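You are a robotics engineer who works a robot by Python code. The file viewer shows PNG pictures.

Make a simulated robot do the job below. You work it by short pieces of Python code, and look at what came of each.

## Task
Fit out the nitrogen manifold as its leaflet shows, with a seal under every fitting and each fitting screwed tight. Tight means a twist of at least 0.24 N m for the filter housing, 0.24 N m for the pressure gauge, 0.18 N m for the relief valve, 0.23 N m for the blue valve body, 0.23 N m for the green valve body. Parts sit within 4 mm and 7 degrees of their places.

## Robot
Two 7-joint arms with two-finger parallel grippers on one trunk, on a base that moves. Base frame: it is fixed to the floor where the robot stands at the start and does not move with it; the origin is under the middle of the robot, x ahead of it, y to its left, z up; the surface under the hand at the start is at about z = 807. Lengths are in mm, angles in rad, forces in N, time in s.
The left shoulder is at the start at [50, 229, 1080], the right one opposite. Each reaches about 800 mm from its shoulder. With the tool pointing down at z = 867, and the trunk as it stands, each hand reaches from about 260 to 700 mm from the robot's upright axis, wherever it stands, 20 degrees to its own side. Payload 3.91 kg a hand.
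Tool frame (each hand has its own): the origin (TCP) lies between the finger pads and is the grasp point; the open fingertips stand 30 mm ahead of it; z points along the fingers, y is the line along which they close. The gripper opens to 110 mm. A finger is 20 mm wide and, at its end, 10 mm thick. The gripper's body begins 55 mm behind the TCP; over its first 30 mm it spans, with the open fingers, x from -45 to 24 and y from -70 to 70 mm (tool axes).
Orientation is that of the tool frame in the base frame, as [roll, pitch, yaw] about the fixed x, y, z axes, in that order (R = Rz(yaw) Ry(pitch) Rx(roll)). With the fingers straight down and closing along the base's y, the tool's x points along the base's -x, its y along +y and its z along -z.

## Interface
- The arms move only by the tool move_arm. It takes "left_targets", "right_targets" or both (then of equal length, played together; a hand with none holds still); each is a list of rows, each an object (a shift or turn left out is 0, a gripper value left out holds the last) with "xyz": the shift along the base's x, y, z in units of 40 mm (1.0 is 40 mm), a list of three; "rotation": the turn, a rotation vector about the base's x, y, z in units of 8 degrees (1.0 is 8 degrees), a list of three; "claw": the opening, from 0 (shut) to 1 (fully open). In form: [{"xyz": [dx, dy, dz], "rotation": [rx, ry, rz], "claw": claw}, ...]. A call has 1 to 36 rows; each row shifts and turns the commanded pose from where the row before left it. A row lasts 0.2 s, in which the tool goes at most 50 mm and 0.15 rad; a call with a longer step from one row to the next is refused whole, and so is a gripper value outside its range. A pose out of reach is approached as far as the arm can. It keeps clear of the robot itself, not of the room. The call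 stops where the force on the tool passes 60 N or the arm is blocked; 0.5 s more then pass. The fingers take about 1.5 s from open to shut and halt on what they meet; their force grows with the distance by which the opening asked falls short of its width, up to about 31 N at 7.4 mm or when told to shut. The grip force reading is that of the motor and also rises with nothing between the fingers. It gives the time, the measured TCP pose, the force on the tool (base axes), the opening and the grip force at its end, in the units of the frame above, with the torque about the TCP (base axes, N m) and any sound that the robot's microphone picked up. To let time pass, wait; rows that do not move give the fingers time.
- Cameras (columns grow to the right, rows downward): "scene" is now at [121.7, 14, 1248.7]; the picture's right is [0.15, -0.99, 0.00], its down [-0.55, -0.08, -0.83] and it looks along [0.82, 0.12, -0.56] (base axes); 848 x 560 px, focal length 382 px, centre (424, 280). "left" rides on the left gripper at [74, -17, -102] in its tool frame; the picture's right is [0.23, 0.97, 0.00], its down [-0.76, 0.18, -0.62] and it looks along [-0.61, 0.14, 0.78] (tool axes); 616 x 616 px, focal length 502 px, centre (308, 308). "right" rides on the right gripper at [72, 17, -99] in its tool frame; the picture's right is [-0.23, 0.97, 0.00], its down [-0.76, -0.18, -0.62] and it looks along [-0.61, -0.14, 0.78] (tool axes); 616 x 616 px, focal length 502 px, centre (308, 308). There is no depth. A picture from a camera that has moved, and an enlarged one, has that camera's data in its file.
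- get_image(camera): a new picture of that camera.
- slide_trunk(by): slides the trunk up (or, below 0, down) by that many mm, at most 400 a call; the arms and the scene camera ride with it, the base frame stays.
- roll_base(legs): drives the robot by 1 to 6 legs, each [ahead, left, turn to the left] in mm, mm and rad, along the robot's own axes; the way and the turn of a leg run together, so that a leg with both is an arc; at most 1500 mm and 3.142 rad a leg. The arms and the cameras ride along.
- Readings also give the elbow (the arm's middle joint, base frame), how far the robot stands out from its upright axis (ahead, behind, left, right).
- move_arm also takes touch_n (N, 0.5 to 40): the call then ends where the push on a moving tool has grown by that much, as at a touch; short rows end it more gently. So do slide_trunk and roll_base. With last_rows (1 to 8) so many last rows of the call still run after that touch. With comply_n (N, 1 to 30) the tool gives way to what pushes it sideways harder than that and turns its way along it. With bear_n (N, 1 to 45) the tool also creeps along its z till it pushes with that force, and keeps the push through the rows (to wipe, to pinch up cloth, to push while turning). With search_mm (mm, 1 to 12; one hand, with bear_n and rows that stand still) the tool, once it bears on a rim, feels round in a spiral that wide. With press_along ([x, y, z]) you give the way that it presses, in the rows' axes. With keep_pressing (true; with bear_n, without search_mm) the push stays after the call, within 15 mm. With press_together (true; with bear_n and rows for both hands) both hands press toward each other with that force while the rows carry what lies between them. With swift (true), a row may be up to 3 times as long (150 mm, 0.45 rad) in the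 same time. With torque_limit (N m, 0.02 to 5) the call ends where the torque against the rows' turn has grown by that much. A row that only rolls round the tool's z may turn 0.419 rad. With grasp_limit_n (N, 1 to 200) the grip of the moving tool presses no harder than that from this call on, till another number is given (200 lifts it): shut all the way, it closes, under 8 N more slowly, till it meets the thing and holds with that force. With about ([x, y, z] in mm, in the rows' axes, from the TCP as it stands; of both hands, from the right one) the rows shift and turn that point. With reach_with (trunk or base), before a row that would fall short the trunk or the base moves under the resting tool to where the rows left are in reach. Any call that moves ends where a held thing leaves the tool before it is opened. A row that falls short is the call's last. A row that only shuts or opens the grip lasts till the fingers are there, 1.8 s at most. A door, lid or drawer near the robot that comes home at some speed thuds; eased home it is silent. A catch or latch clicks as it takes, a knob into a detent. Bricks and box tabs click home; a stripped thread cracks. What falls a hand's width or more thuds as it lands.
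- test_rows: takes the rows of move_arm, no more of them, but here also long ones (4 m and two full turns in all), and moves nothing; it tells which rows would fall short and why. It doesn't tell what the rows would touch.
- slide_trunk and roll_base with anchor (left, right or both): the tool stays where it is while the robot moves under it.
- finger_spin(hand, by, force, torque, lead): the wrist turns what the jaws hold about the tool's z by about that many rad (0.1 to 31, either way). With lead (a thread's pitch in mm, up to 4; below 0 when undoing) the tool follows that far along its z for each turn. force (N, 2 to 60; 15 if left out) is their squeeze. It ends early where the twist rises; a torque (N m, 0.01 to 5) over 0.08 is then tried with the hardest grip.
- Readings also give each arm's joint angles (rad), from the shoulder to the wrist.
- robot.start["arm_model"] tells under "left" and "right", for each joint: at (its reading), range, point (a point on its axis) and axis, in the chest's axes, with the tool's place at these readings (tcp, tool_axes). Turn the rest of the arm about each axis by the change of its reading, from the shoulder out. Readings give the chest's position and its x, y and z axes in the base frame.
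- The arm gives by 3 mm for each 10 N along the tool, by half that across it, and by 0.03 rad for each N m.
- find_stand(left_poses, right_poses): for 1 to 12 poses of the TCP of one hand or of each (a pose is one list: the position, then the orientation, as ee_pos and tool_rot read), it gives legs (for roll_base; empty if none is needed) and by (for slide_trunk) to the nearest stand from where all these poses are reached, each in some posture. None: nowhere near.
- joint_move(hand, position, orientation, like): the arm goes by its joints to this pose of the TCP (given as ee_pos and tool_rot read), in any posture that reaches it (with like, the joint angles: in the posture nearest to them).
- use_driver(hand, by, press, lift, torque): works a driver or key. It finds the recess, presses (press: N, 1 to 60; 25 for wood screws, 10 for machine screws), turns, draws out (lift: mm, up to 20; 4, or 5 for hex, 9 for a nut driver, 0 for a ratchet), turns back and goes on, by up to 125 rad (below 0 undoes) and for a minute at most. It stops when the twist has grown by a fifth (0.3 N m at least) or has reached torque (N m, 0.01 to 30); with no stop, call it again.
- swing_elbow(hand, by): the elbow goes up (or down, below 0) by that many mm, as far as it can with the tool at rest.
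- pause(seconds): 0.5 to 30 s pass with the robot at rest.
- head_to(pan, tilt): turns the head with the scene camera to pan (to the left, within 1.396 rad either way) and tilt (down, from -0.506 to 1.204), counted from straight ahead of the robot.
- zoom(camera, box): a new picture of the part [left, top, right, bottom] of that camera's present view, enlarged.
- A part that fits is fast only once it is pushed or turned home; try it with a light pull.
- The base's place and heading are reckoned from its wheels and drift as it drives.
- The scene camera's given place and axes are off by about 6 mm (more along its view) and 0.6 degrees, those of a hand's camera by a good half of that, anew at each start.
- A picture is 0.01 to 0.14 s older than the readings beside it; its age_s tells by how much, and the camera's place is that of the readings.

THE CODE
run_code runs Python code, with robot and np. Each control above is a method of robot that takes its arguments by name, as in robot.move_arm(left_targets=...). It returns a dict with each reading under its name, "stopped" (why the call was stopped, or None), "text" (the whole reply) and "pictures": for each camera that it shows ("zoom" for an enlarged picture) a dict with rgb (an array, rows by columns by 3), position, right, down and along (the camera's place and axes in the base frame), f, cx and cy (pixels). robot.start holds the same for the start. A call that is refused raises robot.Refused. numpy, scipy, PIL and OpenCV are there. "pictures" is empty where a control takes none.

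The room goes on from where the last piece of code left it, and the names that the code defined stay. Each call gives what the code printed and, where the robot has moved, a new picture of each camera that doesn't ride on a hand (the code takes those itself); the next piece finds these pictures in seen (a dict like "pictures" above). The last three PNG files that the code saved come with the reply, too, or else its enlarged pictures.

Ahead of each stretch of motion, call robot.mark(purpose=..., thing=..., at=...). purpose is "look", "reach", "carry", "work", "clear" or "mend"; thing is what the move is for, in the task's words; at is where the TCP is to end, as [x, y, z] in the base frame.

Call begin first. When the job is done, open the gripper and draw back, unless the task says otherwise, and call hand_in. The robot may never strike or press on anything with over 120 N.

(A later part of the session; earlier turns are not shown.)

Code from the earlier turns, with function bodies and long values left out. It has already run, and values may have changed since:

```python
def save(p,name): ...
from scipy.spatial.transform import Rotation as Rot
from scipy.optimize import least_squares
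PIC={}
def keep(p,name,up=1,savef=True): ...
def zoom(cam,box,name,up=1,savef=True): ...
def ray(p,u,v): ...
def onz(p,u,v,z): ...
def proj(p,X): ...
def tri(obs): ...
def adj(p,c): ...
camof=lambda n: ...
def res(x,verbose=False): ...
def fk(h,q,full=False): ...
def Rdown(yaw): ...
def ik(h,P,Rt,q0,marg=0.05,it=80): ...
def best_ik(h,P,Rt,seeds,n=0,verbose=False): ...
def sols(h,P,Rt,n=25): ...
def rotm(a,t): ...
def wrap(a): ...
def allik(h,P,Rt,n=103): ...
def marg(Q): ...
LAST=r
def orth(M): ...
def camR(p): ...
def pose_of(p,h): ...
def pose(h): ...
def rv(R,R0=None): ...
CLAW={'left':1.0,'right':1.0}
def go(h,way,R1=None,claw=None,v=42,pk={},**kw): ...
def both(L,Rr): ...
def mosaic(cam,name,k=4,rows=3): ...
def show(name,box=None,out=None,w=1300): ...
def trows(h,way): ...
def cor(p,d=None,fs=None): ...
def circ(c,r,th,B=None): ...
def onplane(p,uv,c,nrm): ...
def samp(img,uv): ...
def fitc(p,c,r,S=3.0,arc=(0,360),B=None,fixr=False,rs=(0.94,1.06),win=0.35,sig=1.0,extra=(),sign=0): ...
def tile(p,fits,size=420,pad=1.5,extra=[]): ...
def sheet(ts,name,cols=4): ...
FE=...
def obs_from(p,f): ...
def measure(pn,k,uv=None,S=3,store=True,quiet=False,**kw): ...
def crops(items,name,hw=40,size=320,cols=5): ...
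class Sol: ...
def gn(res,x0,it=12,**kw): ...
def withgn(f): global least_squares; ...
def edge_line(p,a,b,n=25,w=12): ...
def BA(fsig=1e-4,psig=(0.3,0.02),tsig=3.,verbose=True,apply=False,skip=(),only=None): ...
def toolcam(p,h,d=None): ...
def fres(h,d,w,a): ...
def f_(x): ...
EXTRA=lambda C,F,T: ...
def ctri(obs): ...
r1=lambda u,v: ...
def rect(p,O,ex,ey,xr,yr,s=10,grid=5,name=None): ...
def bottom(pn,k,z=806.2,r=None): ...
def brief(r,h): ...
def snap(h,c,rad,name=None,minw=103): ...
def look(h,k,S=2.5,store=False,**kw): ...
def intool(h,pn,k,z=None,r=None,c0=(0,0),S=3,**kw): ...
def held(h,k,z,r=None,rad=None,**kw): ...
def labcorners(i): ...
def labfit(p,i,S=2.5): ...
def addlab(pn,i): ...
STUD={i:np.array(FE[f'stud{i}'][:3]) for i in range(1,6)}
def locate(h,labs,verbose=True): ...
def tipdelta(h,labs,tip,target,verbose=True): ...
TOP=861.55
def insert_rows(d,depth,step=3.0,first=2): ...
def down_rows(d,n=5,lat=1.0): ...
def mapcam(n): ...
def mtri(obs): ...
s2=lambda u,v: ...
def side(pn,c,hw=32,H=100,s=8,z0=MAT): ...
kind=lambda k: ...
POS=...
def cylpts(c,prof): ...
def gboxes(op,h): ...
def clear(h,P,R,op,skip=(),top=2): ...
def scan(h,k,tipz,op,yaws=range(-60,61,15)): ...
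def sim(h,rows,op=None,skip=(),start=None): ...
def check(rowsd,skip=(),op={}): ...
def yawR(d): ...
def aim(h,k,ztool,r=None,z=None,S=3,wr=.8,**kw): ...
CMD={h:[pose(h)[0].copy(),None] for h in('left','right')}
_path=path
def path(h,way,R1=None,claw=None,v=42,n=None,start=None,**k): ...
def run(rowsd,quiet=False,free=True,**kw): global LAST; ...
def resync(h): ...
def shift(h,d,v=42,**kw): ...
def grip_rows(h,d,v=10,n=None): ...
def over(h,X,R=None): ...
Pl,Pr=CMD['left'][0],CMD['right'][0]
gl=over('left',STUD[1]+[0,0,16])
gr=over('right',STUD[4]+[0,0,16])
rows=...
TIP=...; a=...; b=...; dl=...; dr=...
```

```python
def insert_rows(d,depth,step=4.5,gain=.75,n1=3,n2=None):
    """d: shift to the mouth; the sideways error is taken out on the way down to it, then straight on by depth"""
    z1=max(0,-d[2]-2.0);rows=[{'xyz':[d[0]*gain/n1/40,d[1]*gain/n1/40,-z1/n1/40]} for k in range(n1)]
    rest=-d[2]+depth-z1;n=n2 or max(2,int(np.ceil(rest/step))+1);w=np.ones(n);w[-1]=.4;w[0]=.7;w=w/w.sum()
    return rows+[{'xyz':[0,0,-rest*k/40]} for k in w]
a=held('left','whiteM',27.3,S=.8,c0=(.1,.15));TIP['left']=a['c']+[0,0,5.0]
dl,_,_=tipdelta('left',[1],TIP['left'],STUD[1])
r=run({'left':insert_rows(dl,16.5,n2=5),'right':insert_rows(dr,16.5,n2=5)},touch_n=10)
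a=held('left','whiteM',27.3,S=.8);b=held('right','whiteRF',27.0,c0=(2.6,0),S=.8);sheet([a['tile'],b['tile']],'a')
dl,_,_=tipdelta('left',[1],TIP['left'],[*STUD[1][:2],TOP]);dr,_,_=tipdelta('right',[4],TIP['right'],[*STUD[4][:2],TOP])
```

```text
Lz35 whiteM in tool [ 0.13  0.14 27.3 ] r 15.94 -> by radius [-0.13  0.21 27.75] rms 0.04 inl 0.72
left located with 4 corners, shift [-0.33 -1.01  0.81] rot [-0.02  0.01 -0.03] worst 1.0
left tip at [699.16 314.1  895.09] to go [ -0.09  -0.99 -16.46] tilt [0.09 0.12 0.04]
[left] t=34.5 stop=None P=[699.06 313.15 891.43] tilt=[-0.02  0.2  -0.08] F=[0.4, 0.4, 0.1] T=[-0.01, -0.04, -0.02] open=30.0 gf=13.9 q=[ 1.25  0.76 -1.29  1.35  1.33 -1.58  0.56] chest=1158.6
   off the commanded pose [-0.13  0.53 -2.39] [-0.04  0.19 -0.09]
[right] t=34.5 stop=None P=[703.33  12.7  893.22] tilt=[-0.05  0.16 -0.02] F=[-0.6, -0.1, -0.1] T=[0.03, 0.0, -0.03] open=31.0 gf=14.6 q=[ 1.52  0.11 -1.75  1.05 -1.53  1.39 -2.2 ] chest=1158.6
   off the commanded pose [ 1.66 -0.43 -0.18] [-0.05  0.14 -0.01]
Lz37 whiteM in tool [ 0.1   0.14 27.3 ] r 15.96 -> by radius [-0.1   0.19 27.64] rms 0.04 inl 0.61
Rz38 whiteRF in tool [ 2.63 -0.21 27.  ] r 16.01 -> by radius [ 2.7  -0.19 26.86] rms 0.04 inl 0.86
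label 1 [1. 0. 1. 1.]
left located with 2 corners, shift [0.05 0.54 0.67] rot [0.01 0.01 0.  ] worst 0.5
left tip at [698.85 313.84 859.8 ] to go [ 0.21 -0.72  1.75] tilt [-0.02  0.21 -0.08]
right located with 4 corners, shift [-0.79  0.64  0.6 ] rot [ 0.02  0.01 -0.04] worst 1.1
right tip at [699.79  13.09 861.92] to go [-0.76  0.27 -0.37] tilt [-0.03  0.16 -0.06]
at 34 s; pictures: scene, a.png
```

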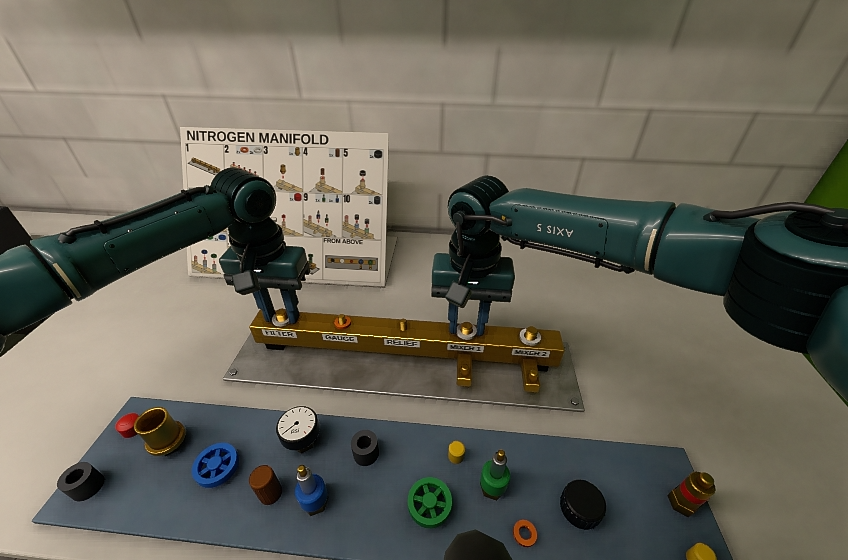

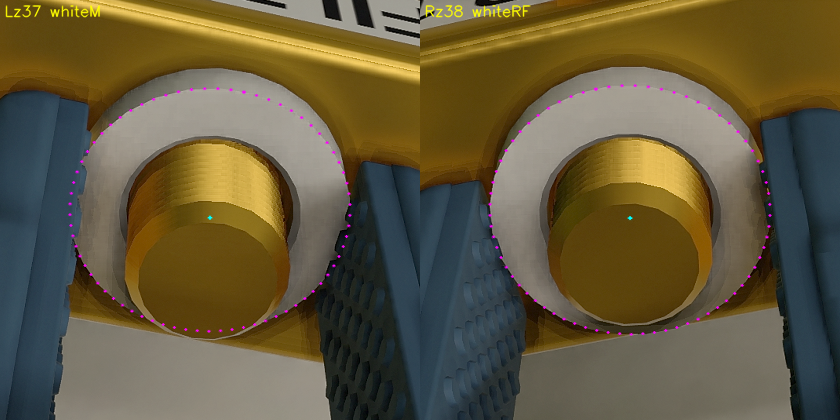

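```python
def locate(h,labs,verbose=True):
    """tool pose in the map's frame, from the manifold's labels"""
    pics=[(i,snap(h,labcorners(i).mean(0),34)) for i in np.atleast_1d(labs)];x=np.zeros(6)
    P,R=pose_of(PIC[pics[0][1]],h)
    for rnd in range(2):
        obs=[];qs=[]
        for i,n in pics:
            p=cor(PIC[n]);p2=dict(p);p2['position']=p['position']+x[:3];o=labfit(p2,i,S=3 if rnd==0 else 1.5)
            if o is None:continue
            U,good,q=o;qs.append(q);obs+=[(p,labcorners(i)[a],U[a]) for a in range(4) if good[a] or(rnd==0 and good.sum()==2 and False)]
        def res(x):
            r=[]
            for p,X,u in obs:
                Xc=p['position']+Rot.from_rotvec(np.radians(x[3:])).inv().apply(X-p['position']-x[:3])
                r+=list((proj(p,Xc)-u)/p['f']*np.linalg.norm(X-p['position'])/.03)
            return np.r_[r,x[:3]/1.0,x[3:]/.04]
        s=least_squares(res,x,loss='soft_l1',f_scale=2);x=s.x
    if verbose:print(h,'located with',len(obs),'corners, shift',x[:3],'worst %.1f'%(np.abs(s.fun[:-6]).max() if obs else -1),qs if len(obs)<4*len(pics) else '')
    dR=Rot.from_rotvec(np.radians(x[3:])).as_matrix();c=p['position']
    return c+x[:3]+dR@(P-c),dR@R
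tipdelta('left',[1],TIP['left'],[*STUD[1][:2],TOP])
robot.mark(purpose='clear',thing='seals on the FILTER and MIXER 1 studs',at=[699,313,894])
r=run({'left':[{'claw':46/110}],'right':[{'claw':42/110}]},quiet=True)
POS['whiteM']=np.array([*STUD[1][:2],TOP]);POS['whiteRF']=np.array([*STUD[4][:2],TOP])
Pl,Pr=CMD['left'][0],CMD['right'][0];gl=POS['housing'][:2];gr=POS['orangeR'][:2]
rows=both(dict(way=[[*Pl[:2],950],[*gl,950],[*gl,912]],R1=yawR(0),claw=52,rfrac=(.15,.75),rnd=25),dict(way=[[*Pr[:2],950],[*gr,950],[*gr,862]],R1=yawR(35),claw=38,rfrac=(.15,.75)))
if check(rows,skip=('whiteM','whiteRF','orangeR')):
    robot.mark(purpose='reach',thing='orange seal (right hand) and filter housing (left hand)',at=[*map(float,gr),838])
    r=run(rows)
    dr,t2=aim('right','orangeR',27.7,r=13);dl,t1=aim('left','housing',-3,r=18.38,wr=.3);sheet([t1,t2],'a');zoom('left',[150,100,470,420],'b',1.3)
```

```text
left located with 4 corners, shift [-0.47  0.08  2.14] worst 0.8 
left tip at [698.33 313.39 861.27] to go [ 0.73 -0.28  0.28] tilt [-0.03  0.2  -0.05]
left least clearance (13.8, 'housing', 11)
right least clearance (21.0, 'cap', 11)
every row is in reach
[left] t=37.8 stop=None P=[503.17 406.19 911.89] tilt=[-0.24 -0.2  -0.07] F=[0.0, 0.4, 0.2] T=[0.01, -0.02, -0.02] open=51.9 gf=0.0 q=[ 1.06  1.48 -1.25  2.11  1.44 -1.43  0.63] chest=1162.3
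   off the commanded pose [-0.42  0.82 -0.11] [-0.24 -0.2  -0.07]
[right] t=37.8 stop=None P=[442.4  -61.19 861.82] tilt=[ 0.06  0.39 35.16] F=[0.4, -0.1, 0.1] T=[0.0, -0.02, -0.03] open=38.5 gf=0.2 q=[ 1.47  0.57 -1.9   2.25 -1.88  1.33 -2.02] chest=1162.3
   off the commanded pose [-1.36 -0.68 -0.18] [-0.06  0.38  0.16]
Rz42 orangeR at [443.16 -59.78 811.38] r 13.00 rms 0.03 inl 0.94 to go [  0.94   1.44 -22.74]
Lz43 housing at [503.74 405.98 868.18] r 18.38 rms 0.05 inl 0.80 to go [  0.58  -0.22 -46.71]
at 38 s; pictures: scene, a.png, b.png
```

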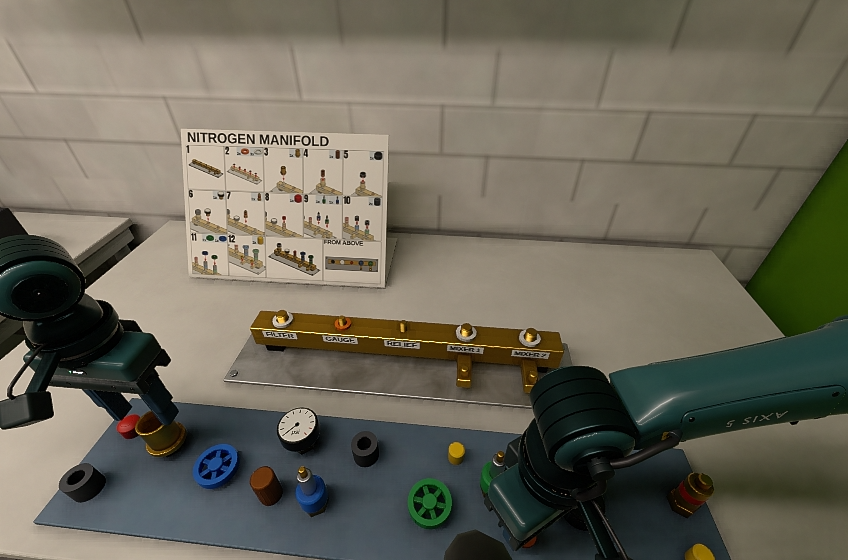

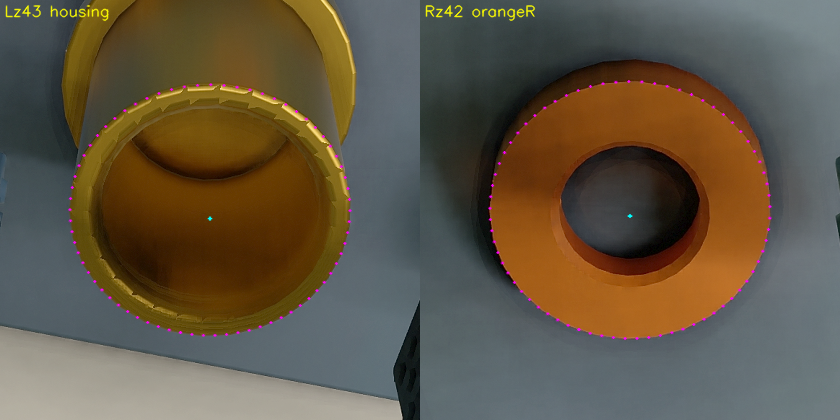

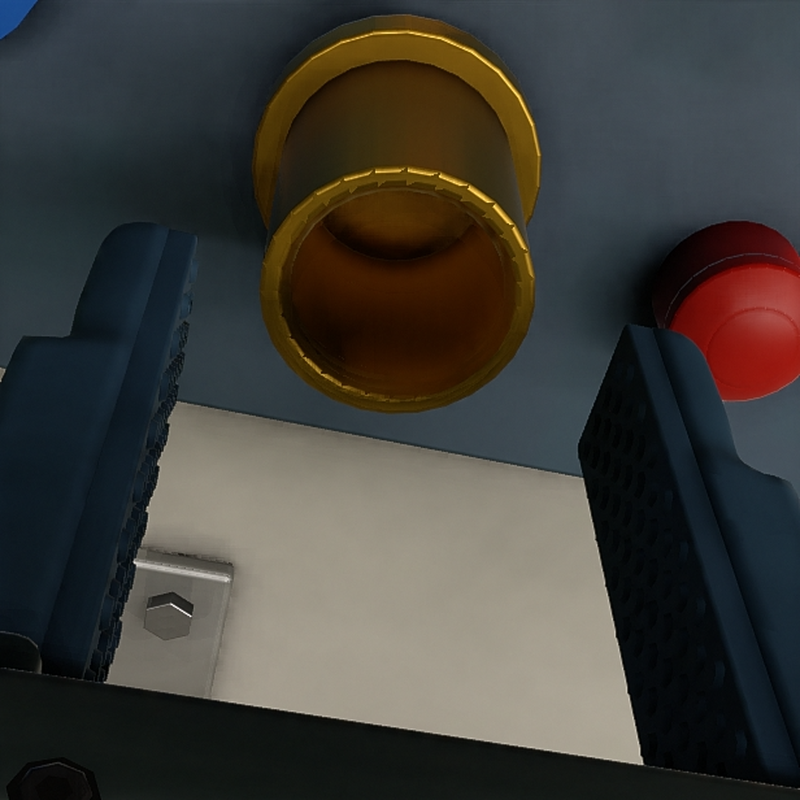

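```python
g=np.array([.6,.6,1])
r=run({'left':grip_rows('left',dl*g,n=6),'right':grip_rows('right',dr*g,n=6)},grasp_limit_n=18)
a=held('left','housing',-3,r=18.38,S=2);b=held('right','orangeR',27.3,r=13,S=2)
P,R=pose('left');n=snap('left',P+R@[0,0,25],45);f=intool('left',n,'flange',38,r=23,S=1.5,arc=(-55,55),fixr=True);sheet([a['tile'],f['tile'],b['tile']],'a')
```

```text
[left] t=40.2 stop=None P=[504.92 404.25 865.8 ] tilt=[-0.15 -0.11 -0.07] F=[0.3, -0.7, 0.2] T=[0.07, -0.02, -0.03] open=36.3 gf=18.5 q=[ 0.98  1.44 -1.3   2.06  1.35 -1.32  0.64] chest=1162.3
   > left_mean force: [0.11, 0.34, 0.11]
   off the commanded pose [ 1.06 -1.15  0.53] [-0.11 -0.08 -0.05]
[right] t=40.2 stop=None P=[443.23 -58.91 839.63] tilt=[ 0.15  0.22 35.12] F=[-0.2, -0.2, 0.1] T=[0.03, 0.02, -0.04] open=25.2 gf=17.2 q=[ 1.42  0.55 -1.93  2.21 -1.94  1.3  -2.02] chest=1162.3
   > right_mean force: [-0.34, -0.02, -0.29]
   off the commanded pose [-0.81  0.87  0.4 ] [0.09 0.2  0.1 ]
Lz44 housing in tool [ 1.23  0.07 -3.  ] r 18.29 -> by radius [ 0.86  0.17 -2.5 ] rms 0.05 inl 0.77
Rz45 orangeR in tool [ 0.74 -0.16 27.3 ] r 12.96 -> by radius [ 0.49 -0.23 27.74] rms 0.04 inl 0.80
Lz46 flange in tool [ 0.46  0.29 38.  ] r 23.00 -> by radius [ 0.46  0.29 38.  ] rms 0.06 inl 1.00
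at 40 s; pictures: scene, a.png
```

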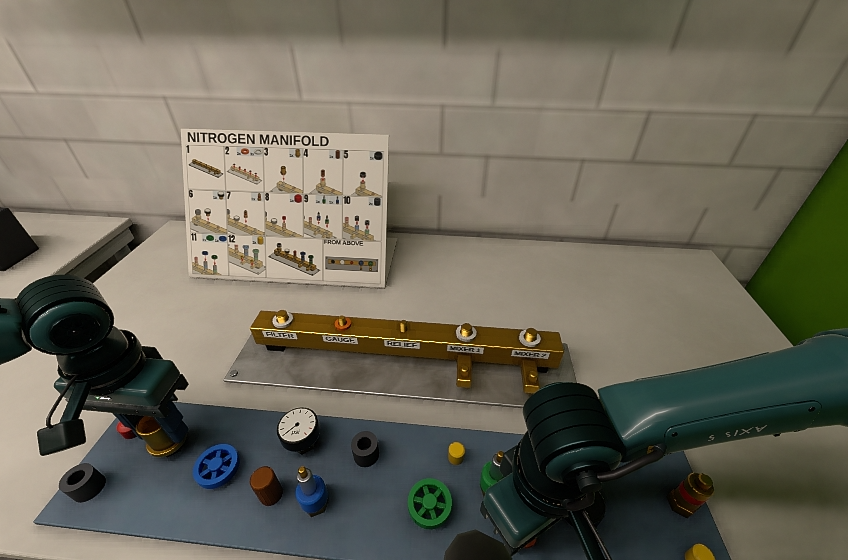

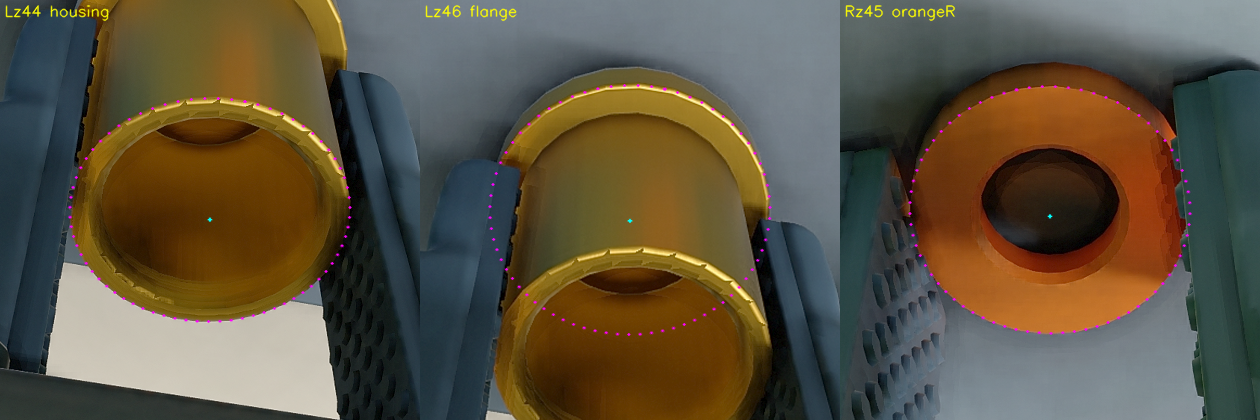

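```python
TIP={'left':np.array([0.8,0.17,59.4]),'right':np.array([0.55,-.22,27.6+4.9])}
Pl,Pr=CMD['left'][0],CMD['right'][0];gl=over('left',STUD[1]+[0,0,16]);gr=over('right',STUD[3]+[0,0,16])
rows=both(dict(way=[[*Pl[:2],975],[*gl[:2],985],gl],R1=yawR(0),rnd=35),dict(way=[[*Pr[:2],955],[*gr[:2],962],gr],R1=yawR(0),rfrac=(.22,.8),rnd=25))
if check(rows,skip=('housing','orangeR'),op={'left':37,'right':26}):
    robot.mark(purpose='carry',thing='orange seal to the RELIEF stud, filter housing to the FILTER stud',at=[699,113,894])
    r=run(rows)
    a=held('left','housing',-2.5,r=18.38,S=.8,c0=(.85,.17));b=held('right','orangeR',27.6,r=13,S=.8,c0=(.55,-.22));sheet([a['tile'],b['tile']],'a')
    TIP['right']=b['c']+[0,0,4.9]
    dr,_,_=tipdelta('right',[3],TIP['right'],STUD[3]);dl,_,_=tipdelta('left',[1],TIP['left'],STUD[1])
```

```text
left least clearance (25.2, 'redcap', 0)
right least clearance (10.9, 'valveG', 0)
every row is in reach
[left] t=43.3 stop=None P=[701.07 313.9  953.57] tilt=[-0.2  -0.25 -0.11] F=[0.0, -0.2, -2.8] T=[0.0, -0.02, 0.01] open=36.3 gf=18.7 q=[ 1.32  0.77 -1.23  1.38  1.36 -1.7   0.57] chest=1161.8
   off the commanded pose [ 1.21  0.95 -0.46] [-0.2  -0.25 -0.11]
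[right] t=43.3 stop=None P=[700.37 114.93 927.19] tilt=[ 0.1   0.23 -0.12] F=[0.8, 0.1, 0.8] T=[0.02, -0.02, 0.03] open=25.2 gf=17.0 q=[ 1.53 -0.24 -1.71  0.67 -1.49  1.46 -2.24] chest=1161.8
   off the commanded pose [0.76 1.43 0.07] [ 0.1   0.23 -0.12]
Lz47 housing in tool [ 0.99  0.12 -2.5 ] r 18.36 -> by radius [ 0.91  0.14 -2.39] rms 0.05 inl 0.75
Rz48 orangeR in tool [ 0.55 -0.2  27.6 ] r 12.97 -> by radius [ 0.37 -0.25 27.93] rms 0.03 inl 0.77
right located with 4 corners, shift [ 0.02 -0.36 -0.45] worst 1.0 
right tip at [699.74 114.46 894.25] to go [ -0.68  -1.18 -15.64] tilt [ 0.09  0.22 -0.06]
left located with 4 corners, shift [-1.47  0.44  0.43] worst 1.6 
left tip at [698.98 314.36 894.56] to go [  0.08  -1.25 -15.94] tilt [-0.22 -0.23 -0.03]
at 43 s; pictures: scene, a.png
```

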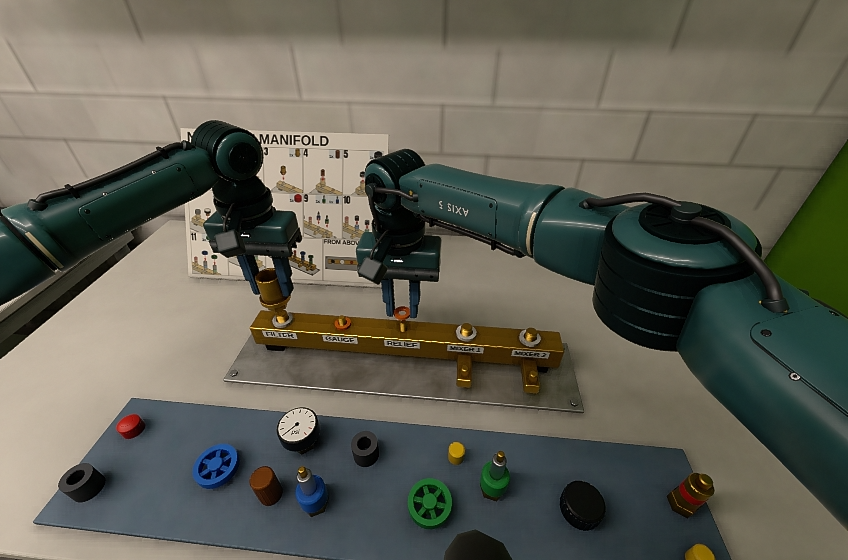

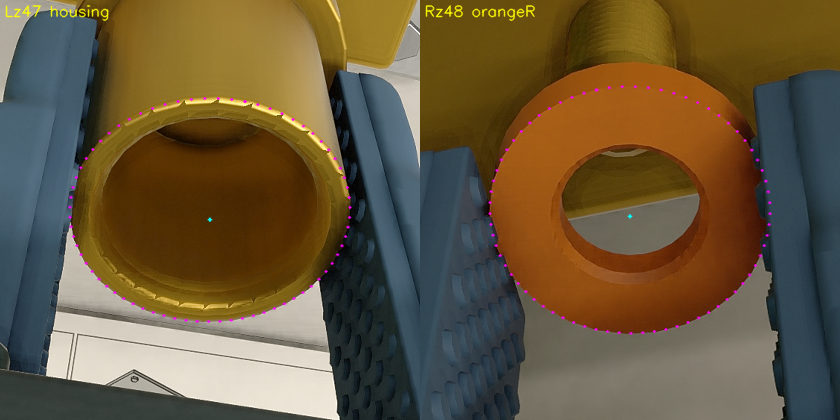

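```python
r=run({'right':insert_rows(dr,16.2,n2=5,gain=.8)},touch_n=10)
b=held('right','orangeR',27.6,r=13,S=.8,c0=(.55,-.22));sheet([b['tile']],'a')
dr,_,_=tipdelta('right',[3],TIP['right'],[*STUD[3][:2],TOP])
```

```text
[right] t=45.2 stop=None P=[701.01 113.29 896.45] tilt=[ 0.08  0.26 -0.12] F=[-1.0, 0.8, 0.6] T=[-0.02, -0.02, 0.02] open=25.2 gf=17.5 q=[ 1.48 -0.25 -1.73  0.63 -1.51  1.42 -2.26] chest=1161.8
   off the commanded pose [1.8  0.45 1.16] [ 0.06  0.23 -0.1 ]
Rz51 orangeR in tool [ 0.52 -0.2  27.6 ] r 12.99 -> by radius [ 0.46 -0.22 27.71] rms 0.03 inl 0.81
right located with 4 corners, shift [-0.48  0.01 -1.01] worst 1.1 
right tip at [699.87 113.15 862.97] to go [-0.81  0.13 -1.42] tilt [ 0.07  0.25 -0.09]
at 45 s; pictures: scene, a.png
```

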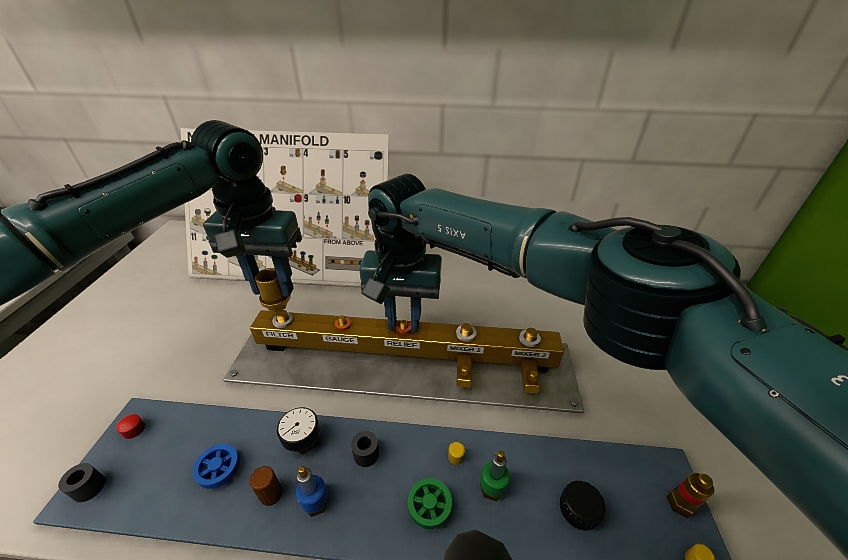

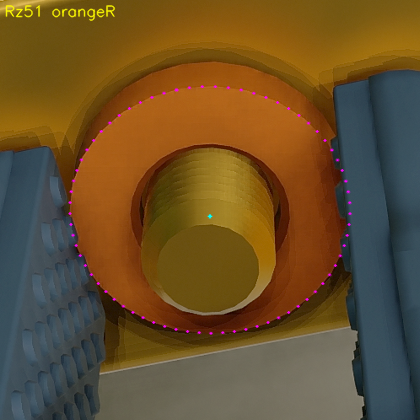

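```python
robot.mark(purpose='clear',thing='orange seal on the RELIEF stud',at=[545,-345,990])
POS['orangeR']=np.array([*STUD[3][:2],TOP])
r=run({'right':[{'xyz':[-.4/40,0,-.8/40]},{'claw':38/110}]},quiet=True)
Pr=CMD['right'][0]
rows={'right':path('right',[[*Pr[:2],965],[545,-345,990]],R1=yawR(0),claw=42,rnd=40)}
if check(rows,skip=('orangeR',)):r=run(rows)
zoom('scene',[240,275,580,400],'a',1.6)
dl,_,_=tipdelta('left',[1],TIP['left'],STUD[1])
```

```text
right least clearance (54.4, 'whiteRF', 0)
every row is in reach
[right] t=49.5 stop=None P=[ 543.73 -344.92  993.39] tilt=[ 0.1  -0.01  0.01] F=[0.2, -0.2, 0.3] T=[0.01, 0.01, 0.0] open=41.4 gf=0.1 q=[ 1.68  1.36 -1.64  1.97 -1.53  1.59 -2.54] chest=1167.0
   off the commanded pose [-1.27  0.08  3.39] [ 0.1  -0.01  0.01]
left located with 4 corners, shift [-1.58  0.5   0.38] worst 1.3 
left tip at [698.91 314.6  894.59] to go [  0.15  -1.48 -15.96] tilt [-0.24 -0.21 -0.  ]
at 49 s; pictures: scene, a.png
```

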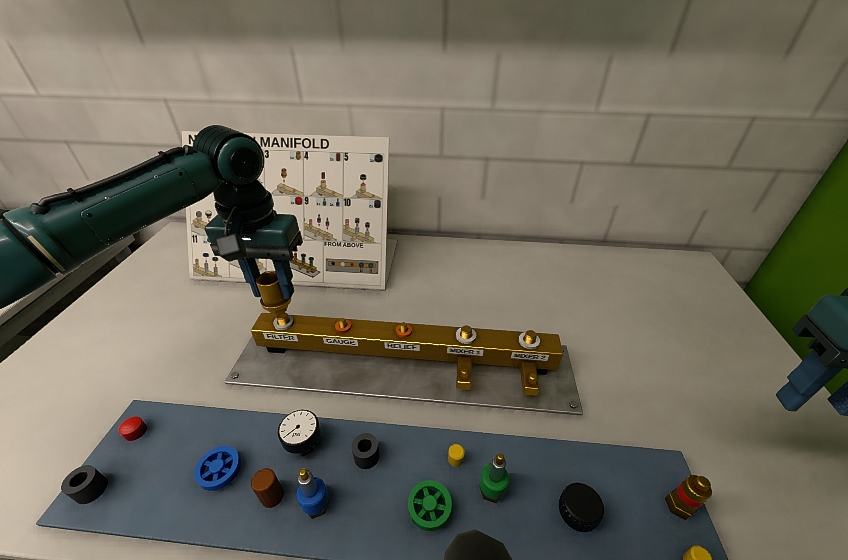

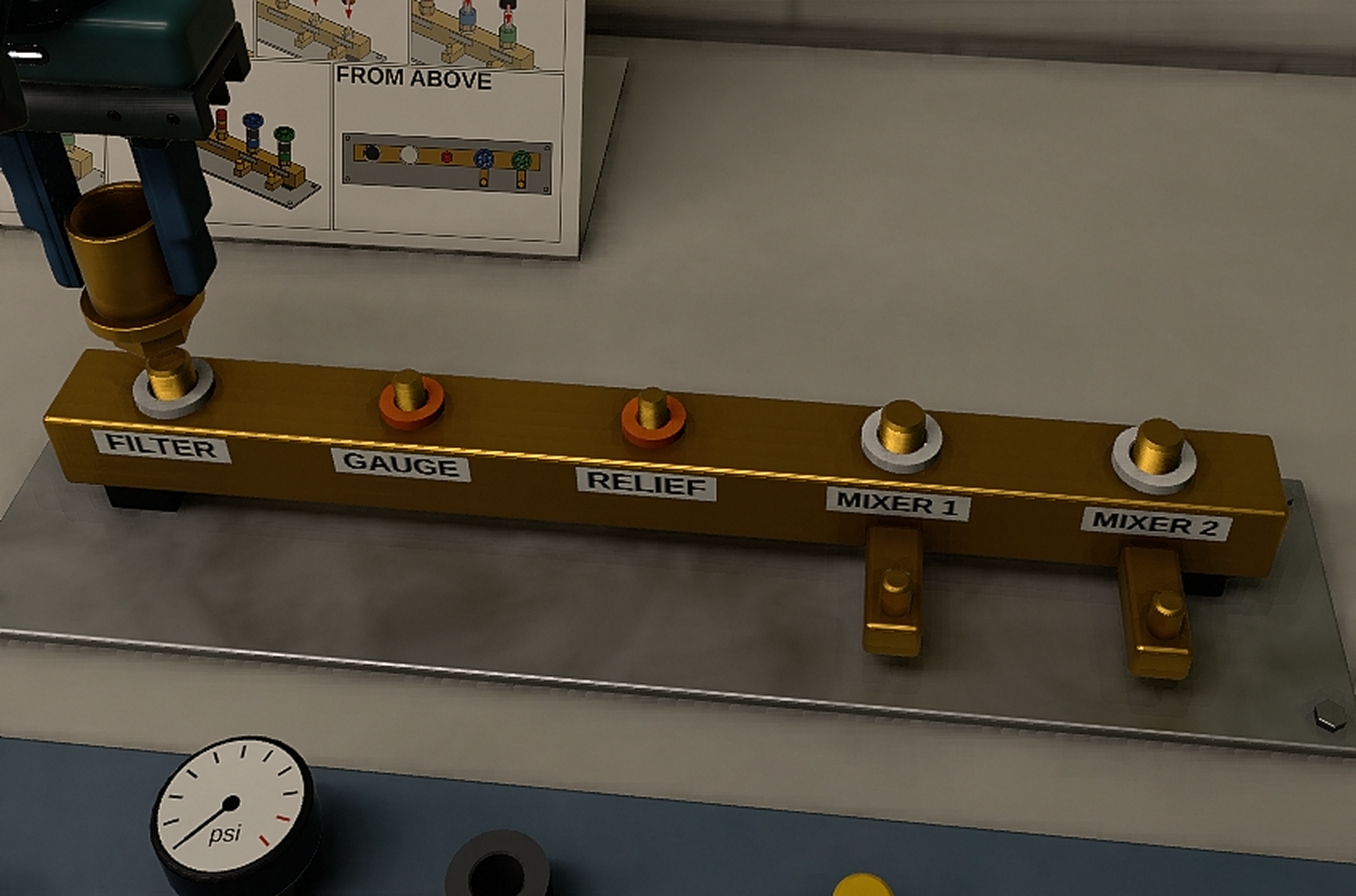

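```python
s_=dict(robot.get_image(camera='scene')['pictures']['scene']);s_['cam']='scene';print('leaflet foot',onz(cor(s_),386,289,802),onz(cor(s_),191,280,802))
robot.mark(purpose='carry',thing='filter housing onto the FILTER stud',at=[699.9,313,930])
r=run({'left':insert_rows(dl,11.5,step=1.6,gain=.8)},touch_n=6,grasp_limit_n=25)
dl,_,_=tipdelta('left',[1],TIP['left'],STUD[1]);a=held('left','housing',-2.5,r=18.38,S=1.5,c0=(.85,.17))
zoom('scene',[240,275,325,345],'a',1.2)
```

```text
leaflet foot [869.53 176.53 802.  ] [856.53 594.42 802.  ]
[left] t=52.8 stop=stopped in row 13 (left hand): the force on the tool changed by as much as was asked; the commanded pose now lies on the row's line, as far along as the tool got P=[700.42 313.31 929.74] tilt=[-0.05 -0.12 -0.01] F=[0.1, 0.1, -3.2] T=[0.15, -0.02, 0.0] open=36.1 gf=24.2 q=[ 1.27  0.76 -1.24  1.36  1.33 -1.64  0.56] chest=1167.0
   > stopped in row 13 (left hand): the force on the tool changed by as much as was asked; the commanded pose now lies on the row's line, as far along as the tool got
   off the commanded pose [0.2  1.36 3.27] [-0.02 -0.08  0.01]
left located with 4 corners, shift [-0.78 -0.23 -0.25] worst 0.4 
left tip at [698.95 313.18 870.08] to go [ 0.12 -0.06  8.55] tilt [-0.05 -0.11 -0.01]
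Lz55 housing in tool [ 0.88  0.07 -2.5 ] r 18.31 -> by radius [ 0.58  0.15 -2.09] rms 0.05 inl 0.74
at 53 s; pictures: scene, a.png
```

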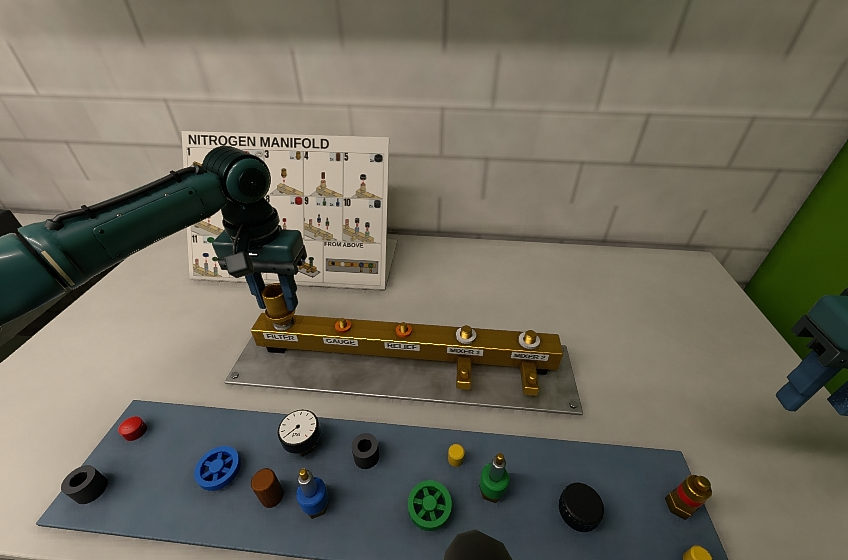

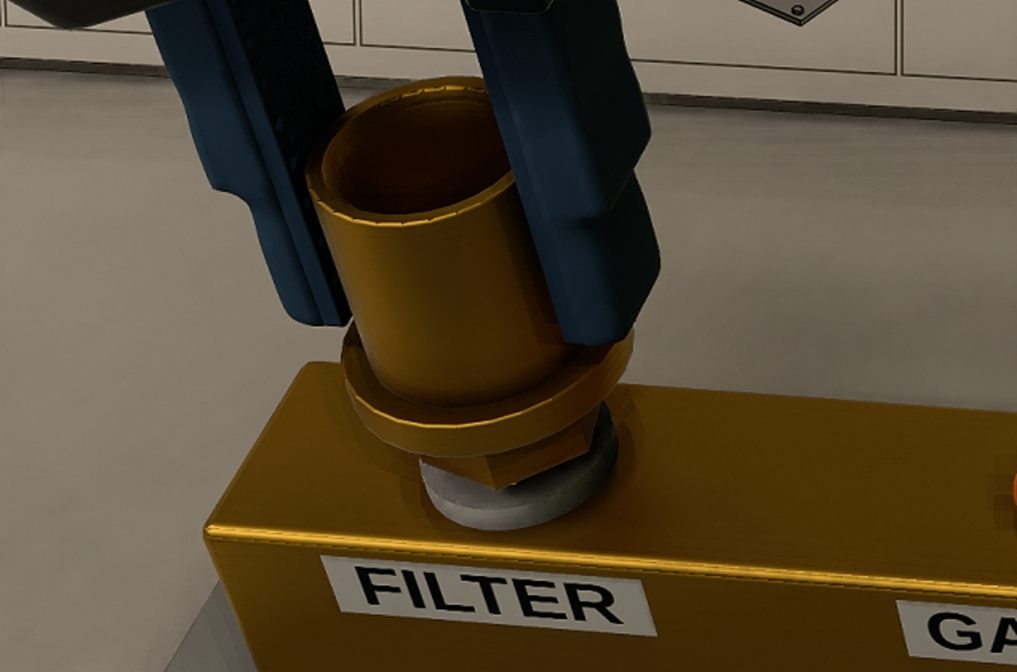

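```python
robot.mark(purpose='work',thing='screw the filter housing tight',at=[699.9,313,926])
r=robot.finger_spin(hand='left',by=18,force=18,torque=0.33,lead=1.5);LAST=r
print(r['text']);brief(r,'left')
zoom('scene',[240,275,325,345],'a',1.2);keep(robot.get_image(camera='left')['pictures']['left'],'b',1.4);
```

```text
t: 112.5
left_ee_pos: [699.0, 312.1, 925.2]
left_tool_rot: [-3.141, 0.012, 0.842]
left_wrist_force: [0.1, 0.1, -0.4]
left_mean force: [-0.06, 0.1, 0.08]
left_torque: [-0.01, 0.02, 0.01]
left_opening: 55.7
left_gripper_force: 0.1
left_joint angles: [1.049, 0.665, -0.86, 1.356, 1.096, -1.817, -1.806]
left_elbow: [431.1, 438.2, 1051.8]
right_ee_pos: [544.3, -344.4, 991.4]
right_tool_rot: [3.141, -0.002, -3.14]
right_wrist_force: [0.1, 0.0, -0.9]
right_mean force: [-0.13, -0.03, 0.02]
right_torque: [-0.03, -0.01, -0.04]
right_opening: 41.4
right_gripper_force: 0.0
right_joint angles: [1.679, 1.361, -1.644, 1.969, -1.536, 1.592, -2.539]
right_elbow: [282.1, -498.3, 1172.0]
trunk travel left (down, up): [-387.0, 116.0]
robot x, y, heading: [156.7, 26.8, -0.005]
stands out: [601.0, 295.0, 482.0, 590.0]
chest position: [154.5, 28.7, 1167.5]
chest axes: [[1.0, -0.0045, 0.0], [0.0045, 1.0, 0.0], [0.0, 0.0, 1.0]]
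head pan, tilt: [0.101, 0.682]
fingers rolled: 17.994
strokes: 7
[left] t=112.5 stop=None P=[698.48 314.63 925.44] tilt=[  -0.75   -0.32 -131.65] F=[0.1, 0.1, -0.4] T=[-0.01, 0.02, 0.01] open=55.7 gf=0.1 q=[ 1.05  0.66 -0.86  1.36  1.1  -1.82 -1.81] chest=1167.5
   > left_mean force: [-0.06, 0.1, 0.08]
   > fingers rolled: 17.994
   > strokes: 7
at 113 s; pictures: scene, a.png, b.png
```

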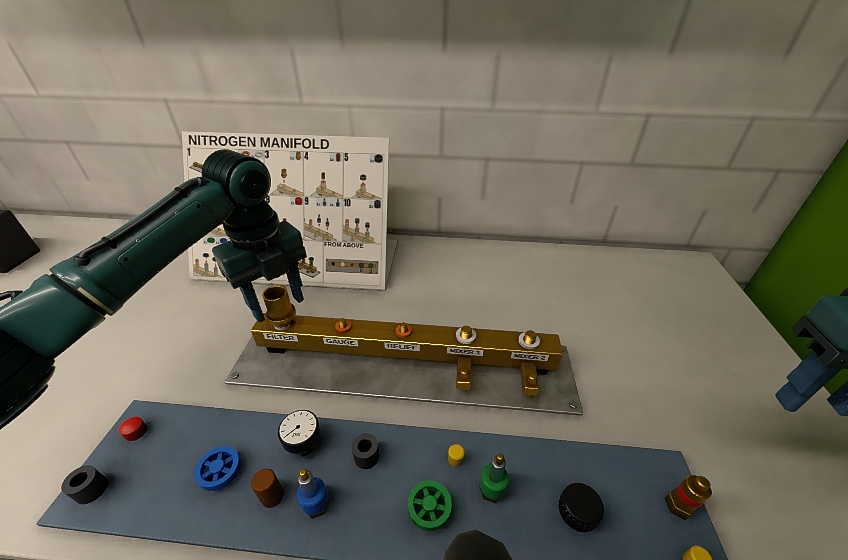

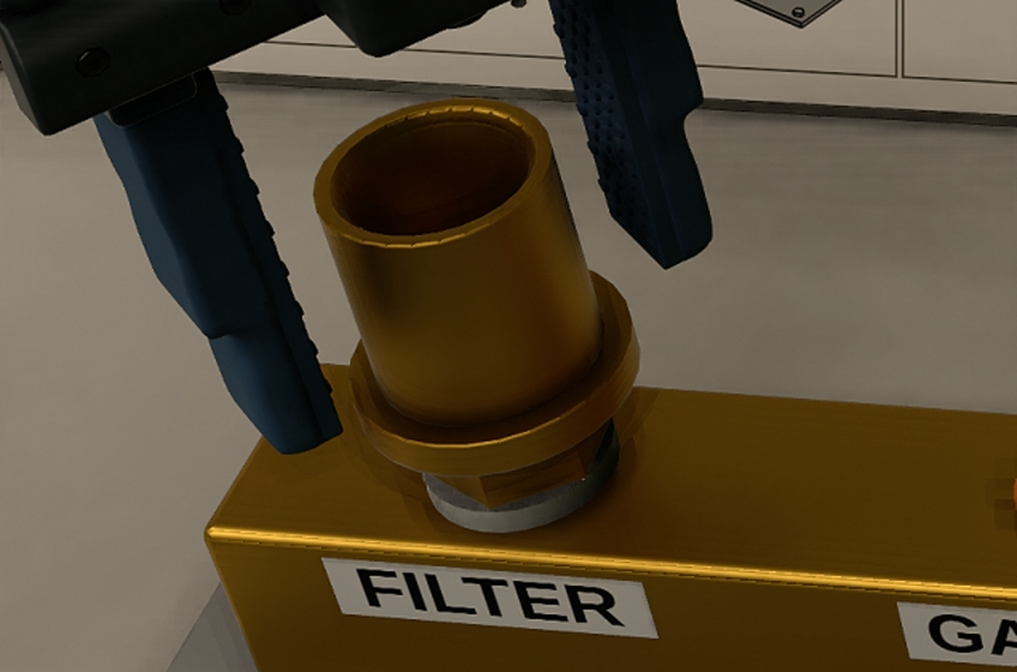

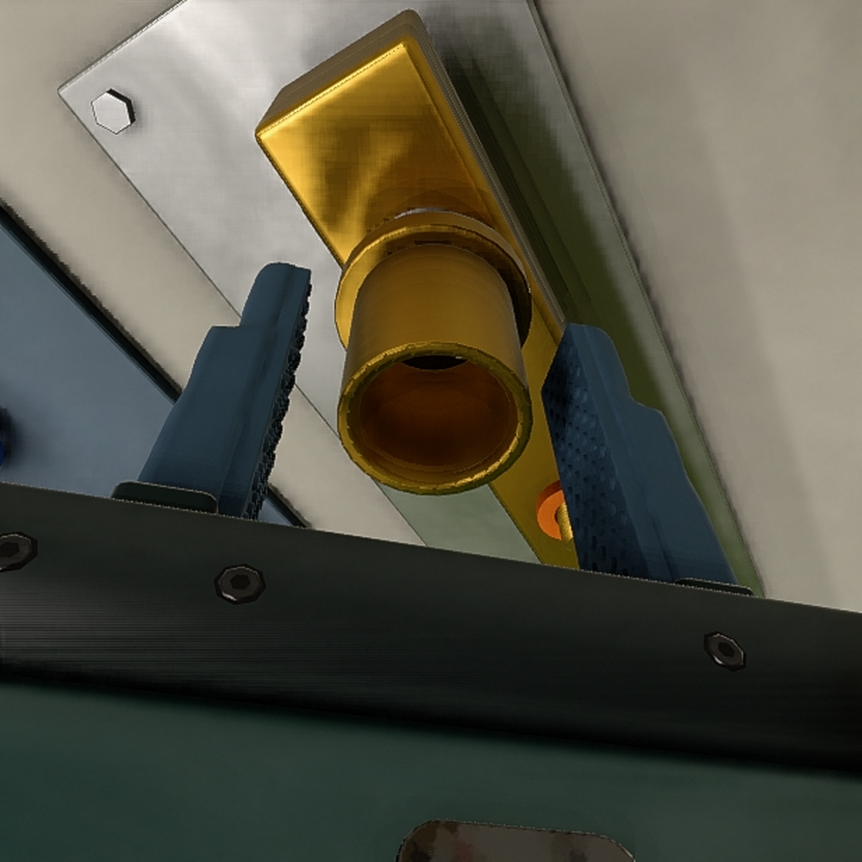

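```python
def scene_fix(labs=(1,2,3,4,5),verbose=False):
    obs=[]
    for i in labs:
        n=snap('scene',labcorners(i).mean(0),34);p=cor(PIC[n]);o=labfit(p,i,S=4)
        if o is not None and o[2].min()>.7:obs+=[(p,labcorners(i)[a],o[0][a]) for a in range(4)]
    def res(x):
        r=[]
        for p,X,u in obs:
            Xc=p['position']+Rot.from_rotvec(np.radians(x[3:])).inv().apply(X-p['position']-x[:3]);r+=list((proj(p,Xc)-u)/p['f']*np.linalg.norm(X-p['position'])/.06)
        return np.r_[r,x[:3]/1.0,x[3:]/.06]
    s=least_squares(res,np.zeros(6),loss='soft_l1',f_scale=2)
    if verbose:print('scene',len(obs),s.x)
    return s.x
def fixed(n,x):
    p=cor(PIC[n]);R=Rot.from_rotvec(np.radians(x[3:])).as_matrix()@camR(p);p['position']=p['position']+x[:3];p['right'],p['down'],p['along']=R.T;return p
def zof(xy,z,r,x=None,S=3,label='',**kw):
    """height of a circle on the upright axis xy, by the scene camera"""
    x=scene_fix() if x is None else x;n=snap('scene',[*xy[:2],z],r+12);p=fixed(n,x);f=fitc(p,[*xy[:2],z],r,S=S,**kw)
    o=p['position'];d=f['c']-o;t=((np.array(xy[:2])-o[:2])@d[:2])/(d[:2]@d[:2]);X=o+d*t
    print(label,'z %.2f'%X[2],'sideways',X[:2]-xy[:2],'r %.2f inl %.2f'%(f['r']*t,f['inl']));return X[2],(label,tile(p,[f],pad=1.8))
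x=scene_fix(verbose=True)
z,t=zof(STUD[1],929,18.38,x,label='housing rim');z2,t2=zof(STUD[4],866.5,16,x,label='seal4',arc=(100,260),fixr=True,S=1);z2,t3=zof(STUD[2],866.5,13,x,label='seal2',arc=(100,280),fixr=True,S=1)
print('housing foot',z-(868.18-806.5))
a=held('left','housing',-3,r=18.38,S=3);sheet([t,t2,t3,a['tile']],'a');zoom('scene',[262,305,304,333],'b',1.2)
```

```text
scene 20 [ 0.11 -0.03 -0.17  0.   -0.02 -0.  ]
housing rim z 927.16 sideways [-0.03  0.04] r 18.48 inl 0.82
seal4 z 866.35 sideways [-0.01 -0.17] r 16.01 inl 0.91
seal2 z 866.04 sideways [ 0.13 -0.32] r 13.01 inl 1.00
housing foot 865.4800421350938
Lz64 housing in tool [ 0.12 -0.04 -3.  ] r 18.16 -> by radius [-0.82  0.19 -1.76] rms 0.06 inl 0.82
at 113 s; pictures: a.png, b.png
```

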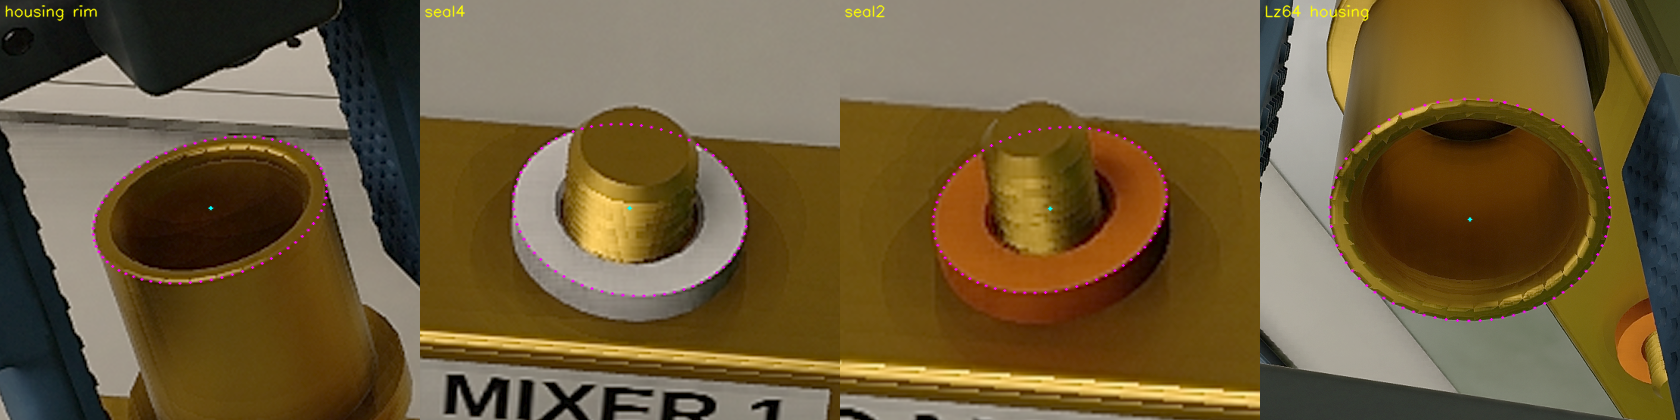

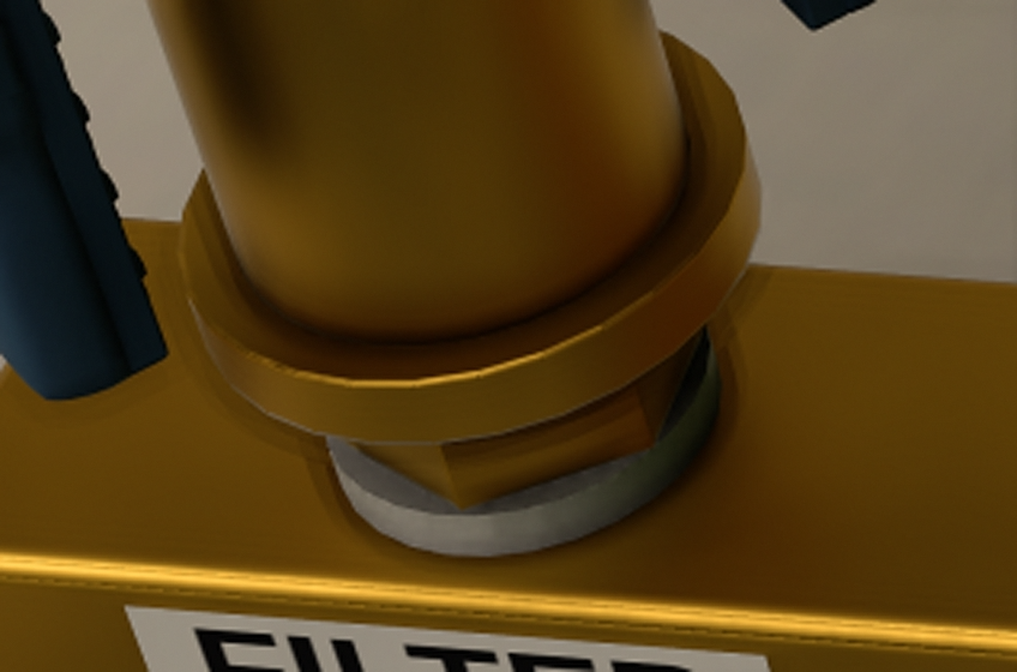

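```python
r=robot.finger_spin(hand='left',by=6,force=18,torque=0.33,lead=1.5);LAST=r;brief(r,'left')
z,t=zof(STUD[1],927,18.38,label='housing rim');zoom('scene',[262,305,304,333],'b',1.2)
```

```text
[left] t=134.6 stop=the twist at the wrist rose to the torque asked for P=[698.93 312.3  924.62] tilt=[ -0.03  -0.39 -25.92] F=[0.5, 0.2, -0.9] T=[0.03, -0.02, 0.01] open=54.7 gf=0.1 q=[ 0.92  0.55 -0.59  1.37  0.86 -1.94 -0.05] chest=1167.5
   > left_mean force: [0.25, 0.13, -0.09]
   > fingers rolled: 0.925
   > strokes: 3
   > stopped: the twist at the wrist rose to the torque asked for
housing rim z 928.02 sideways [-0.73  1.13] r 17.02 inl 0.56
at 135 s; pictures: scene, b.png
```

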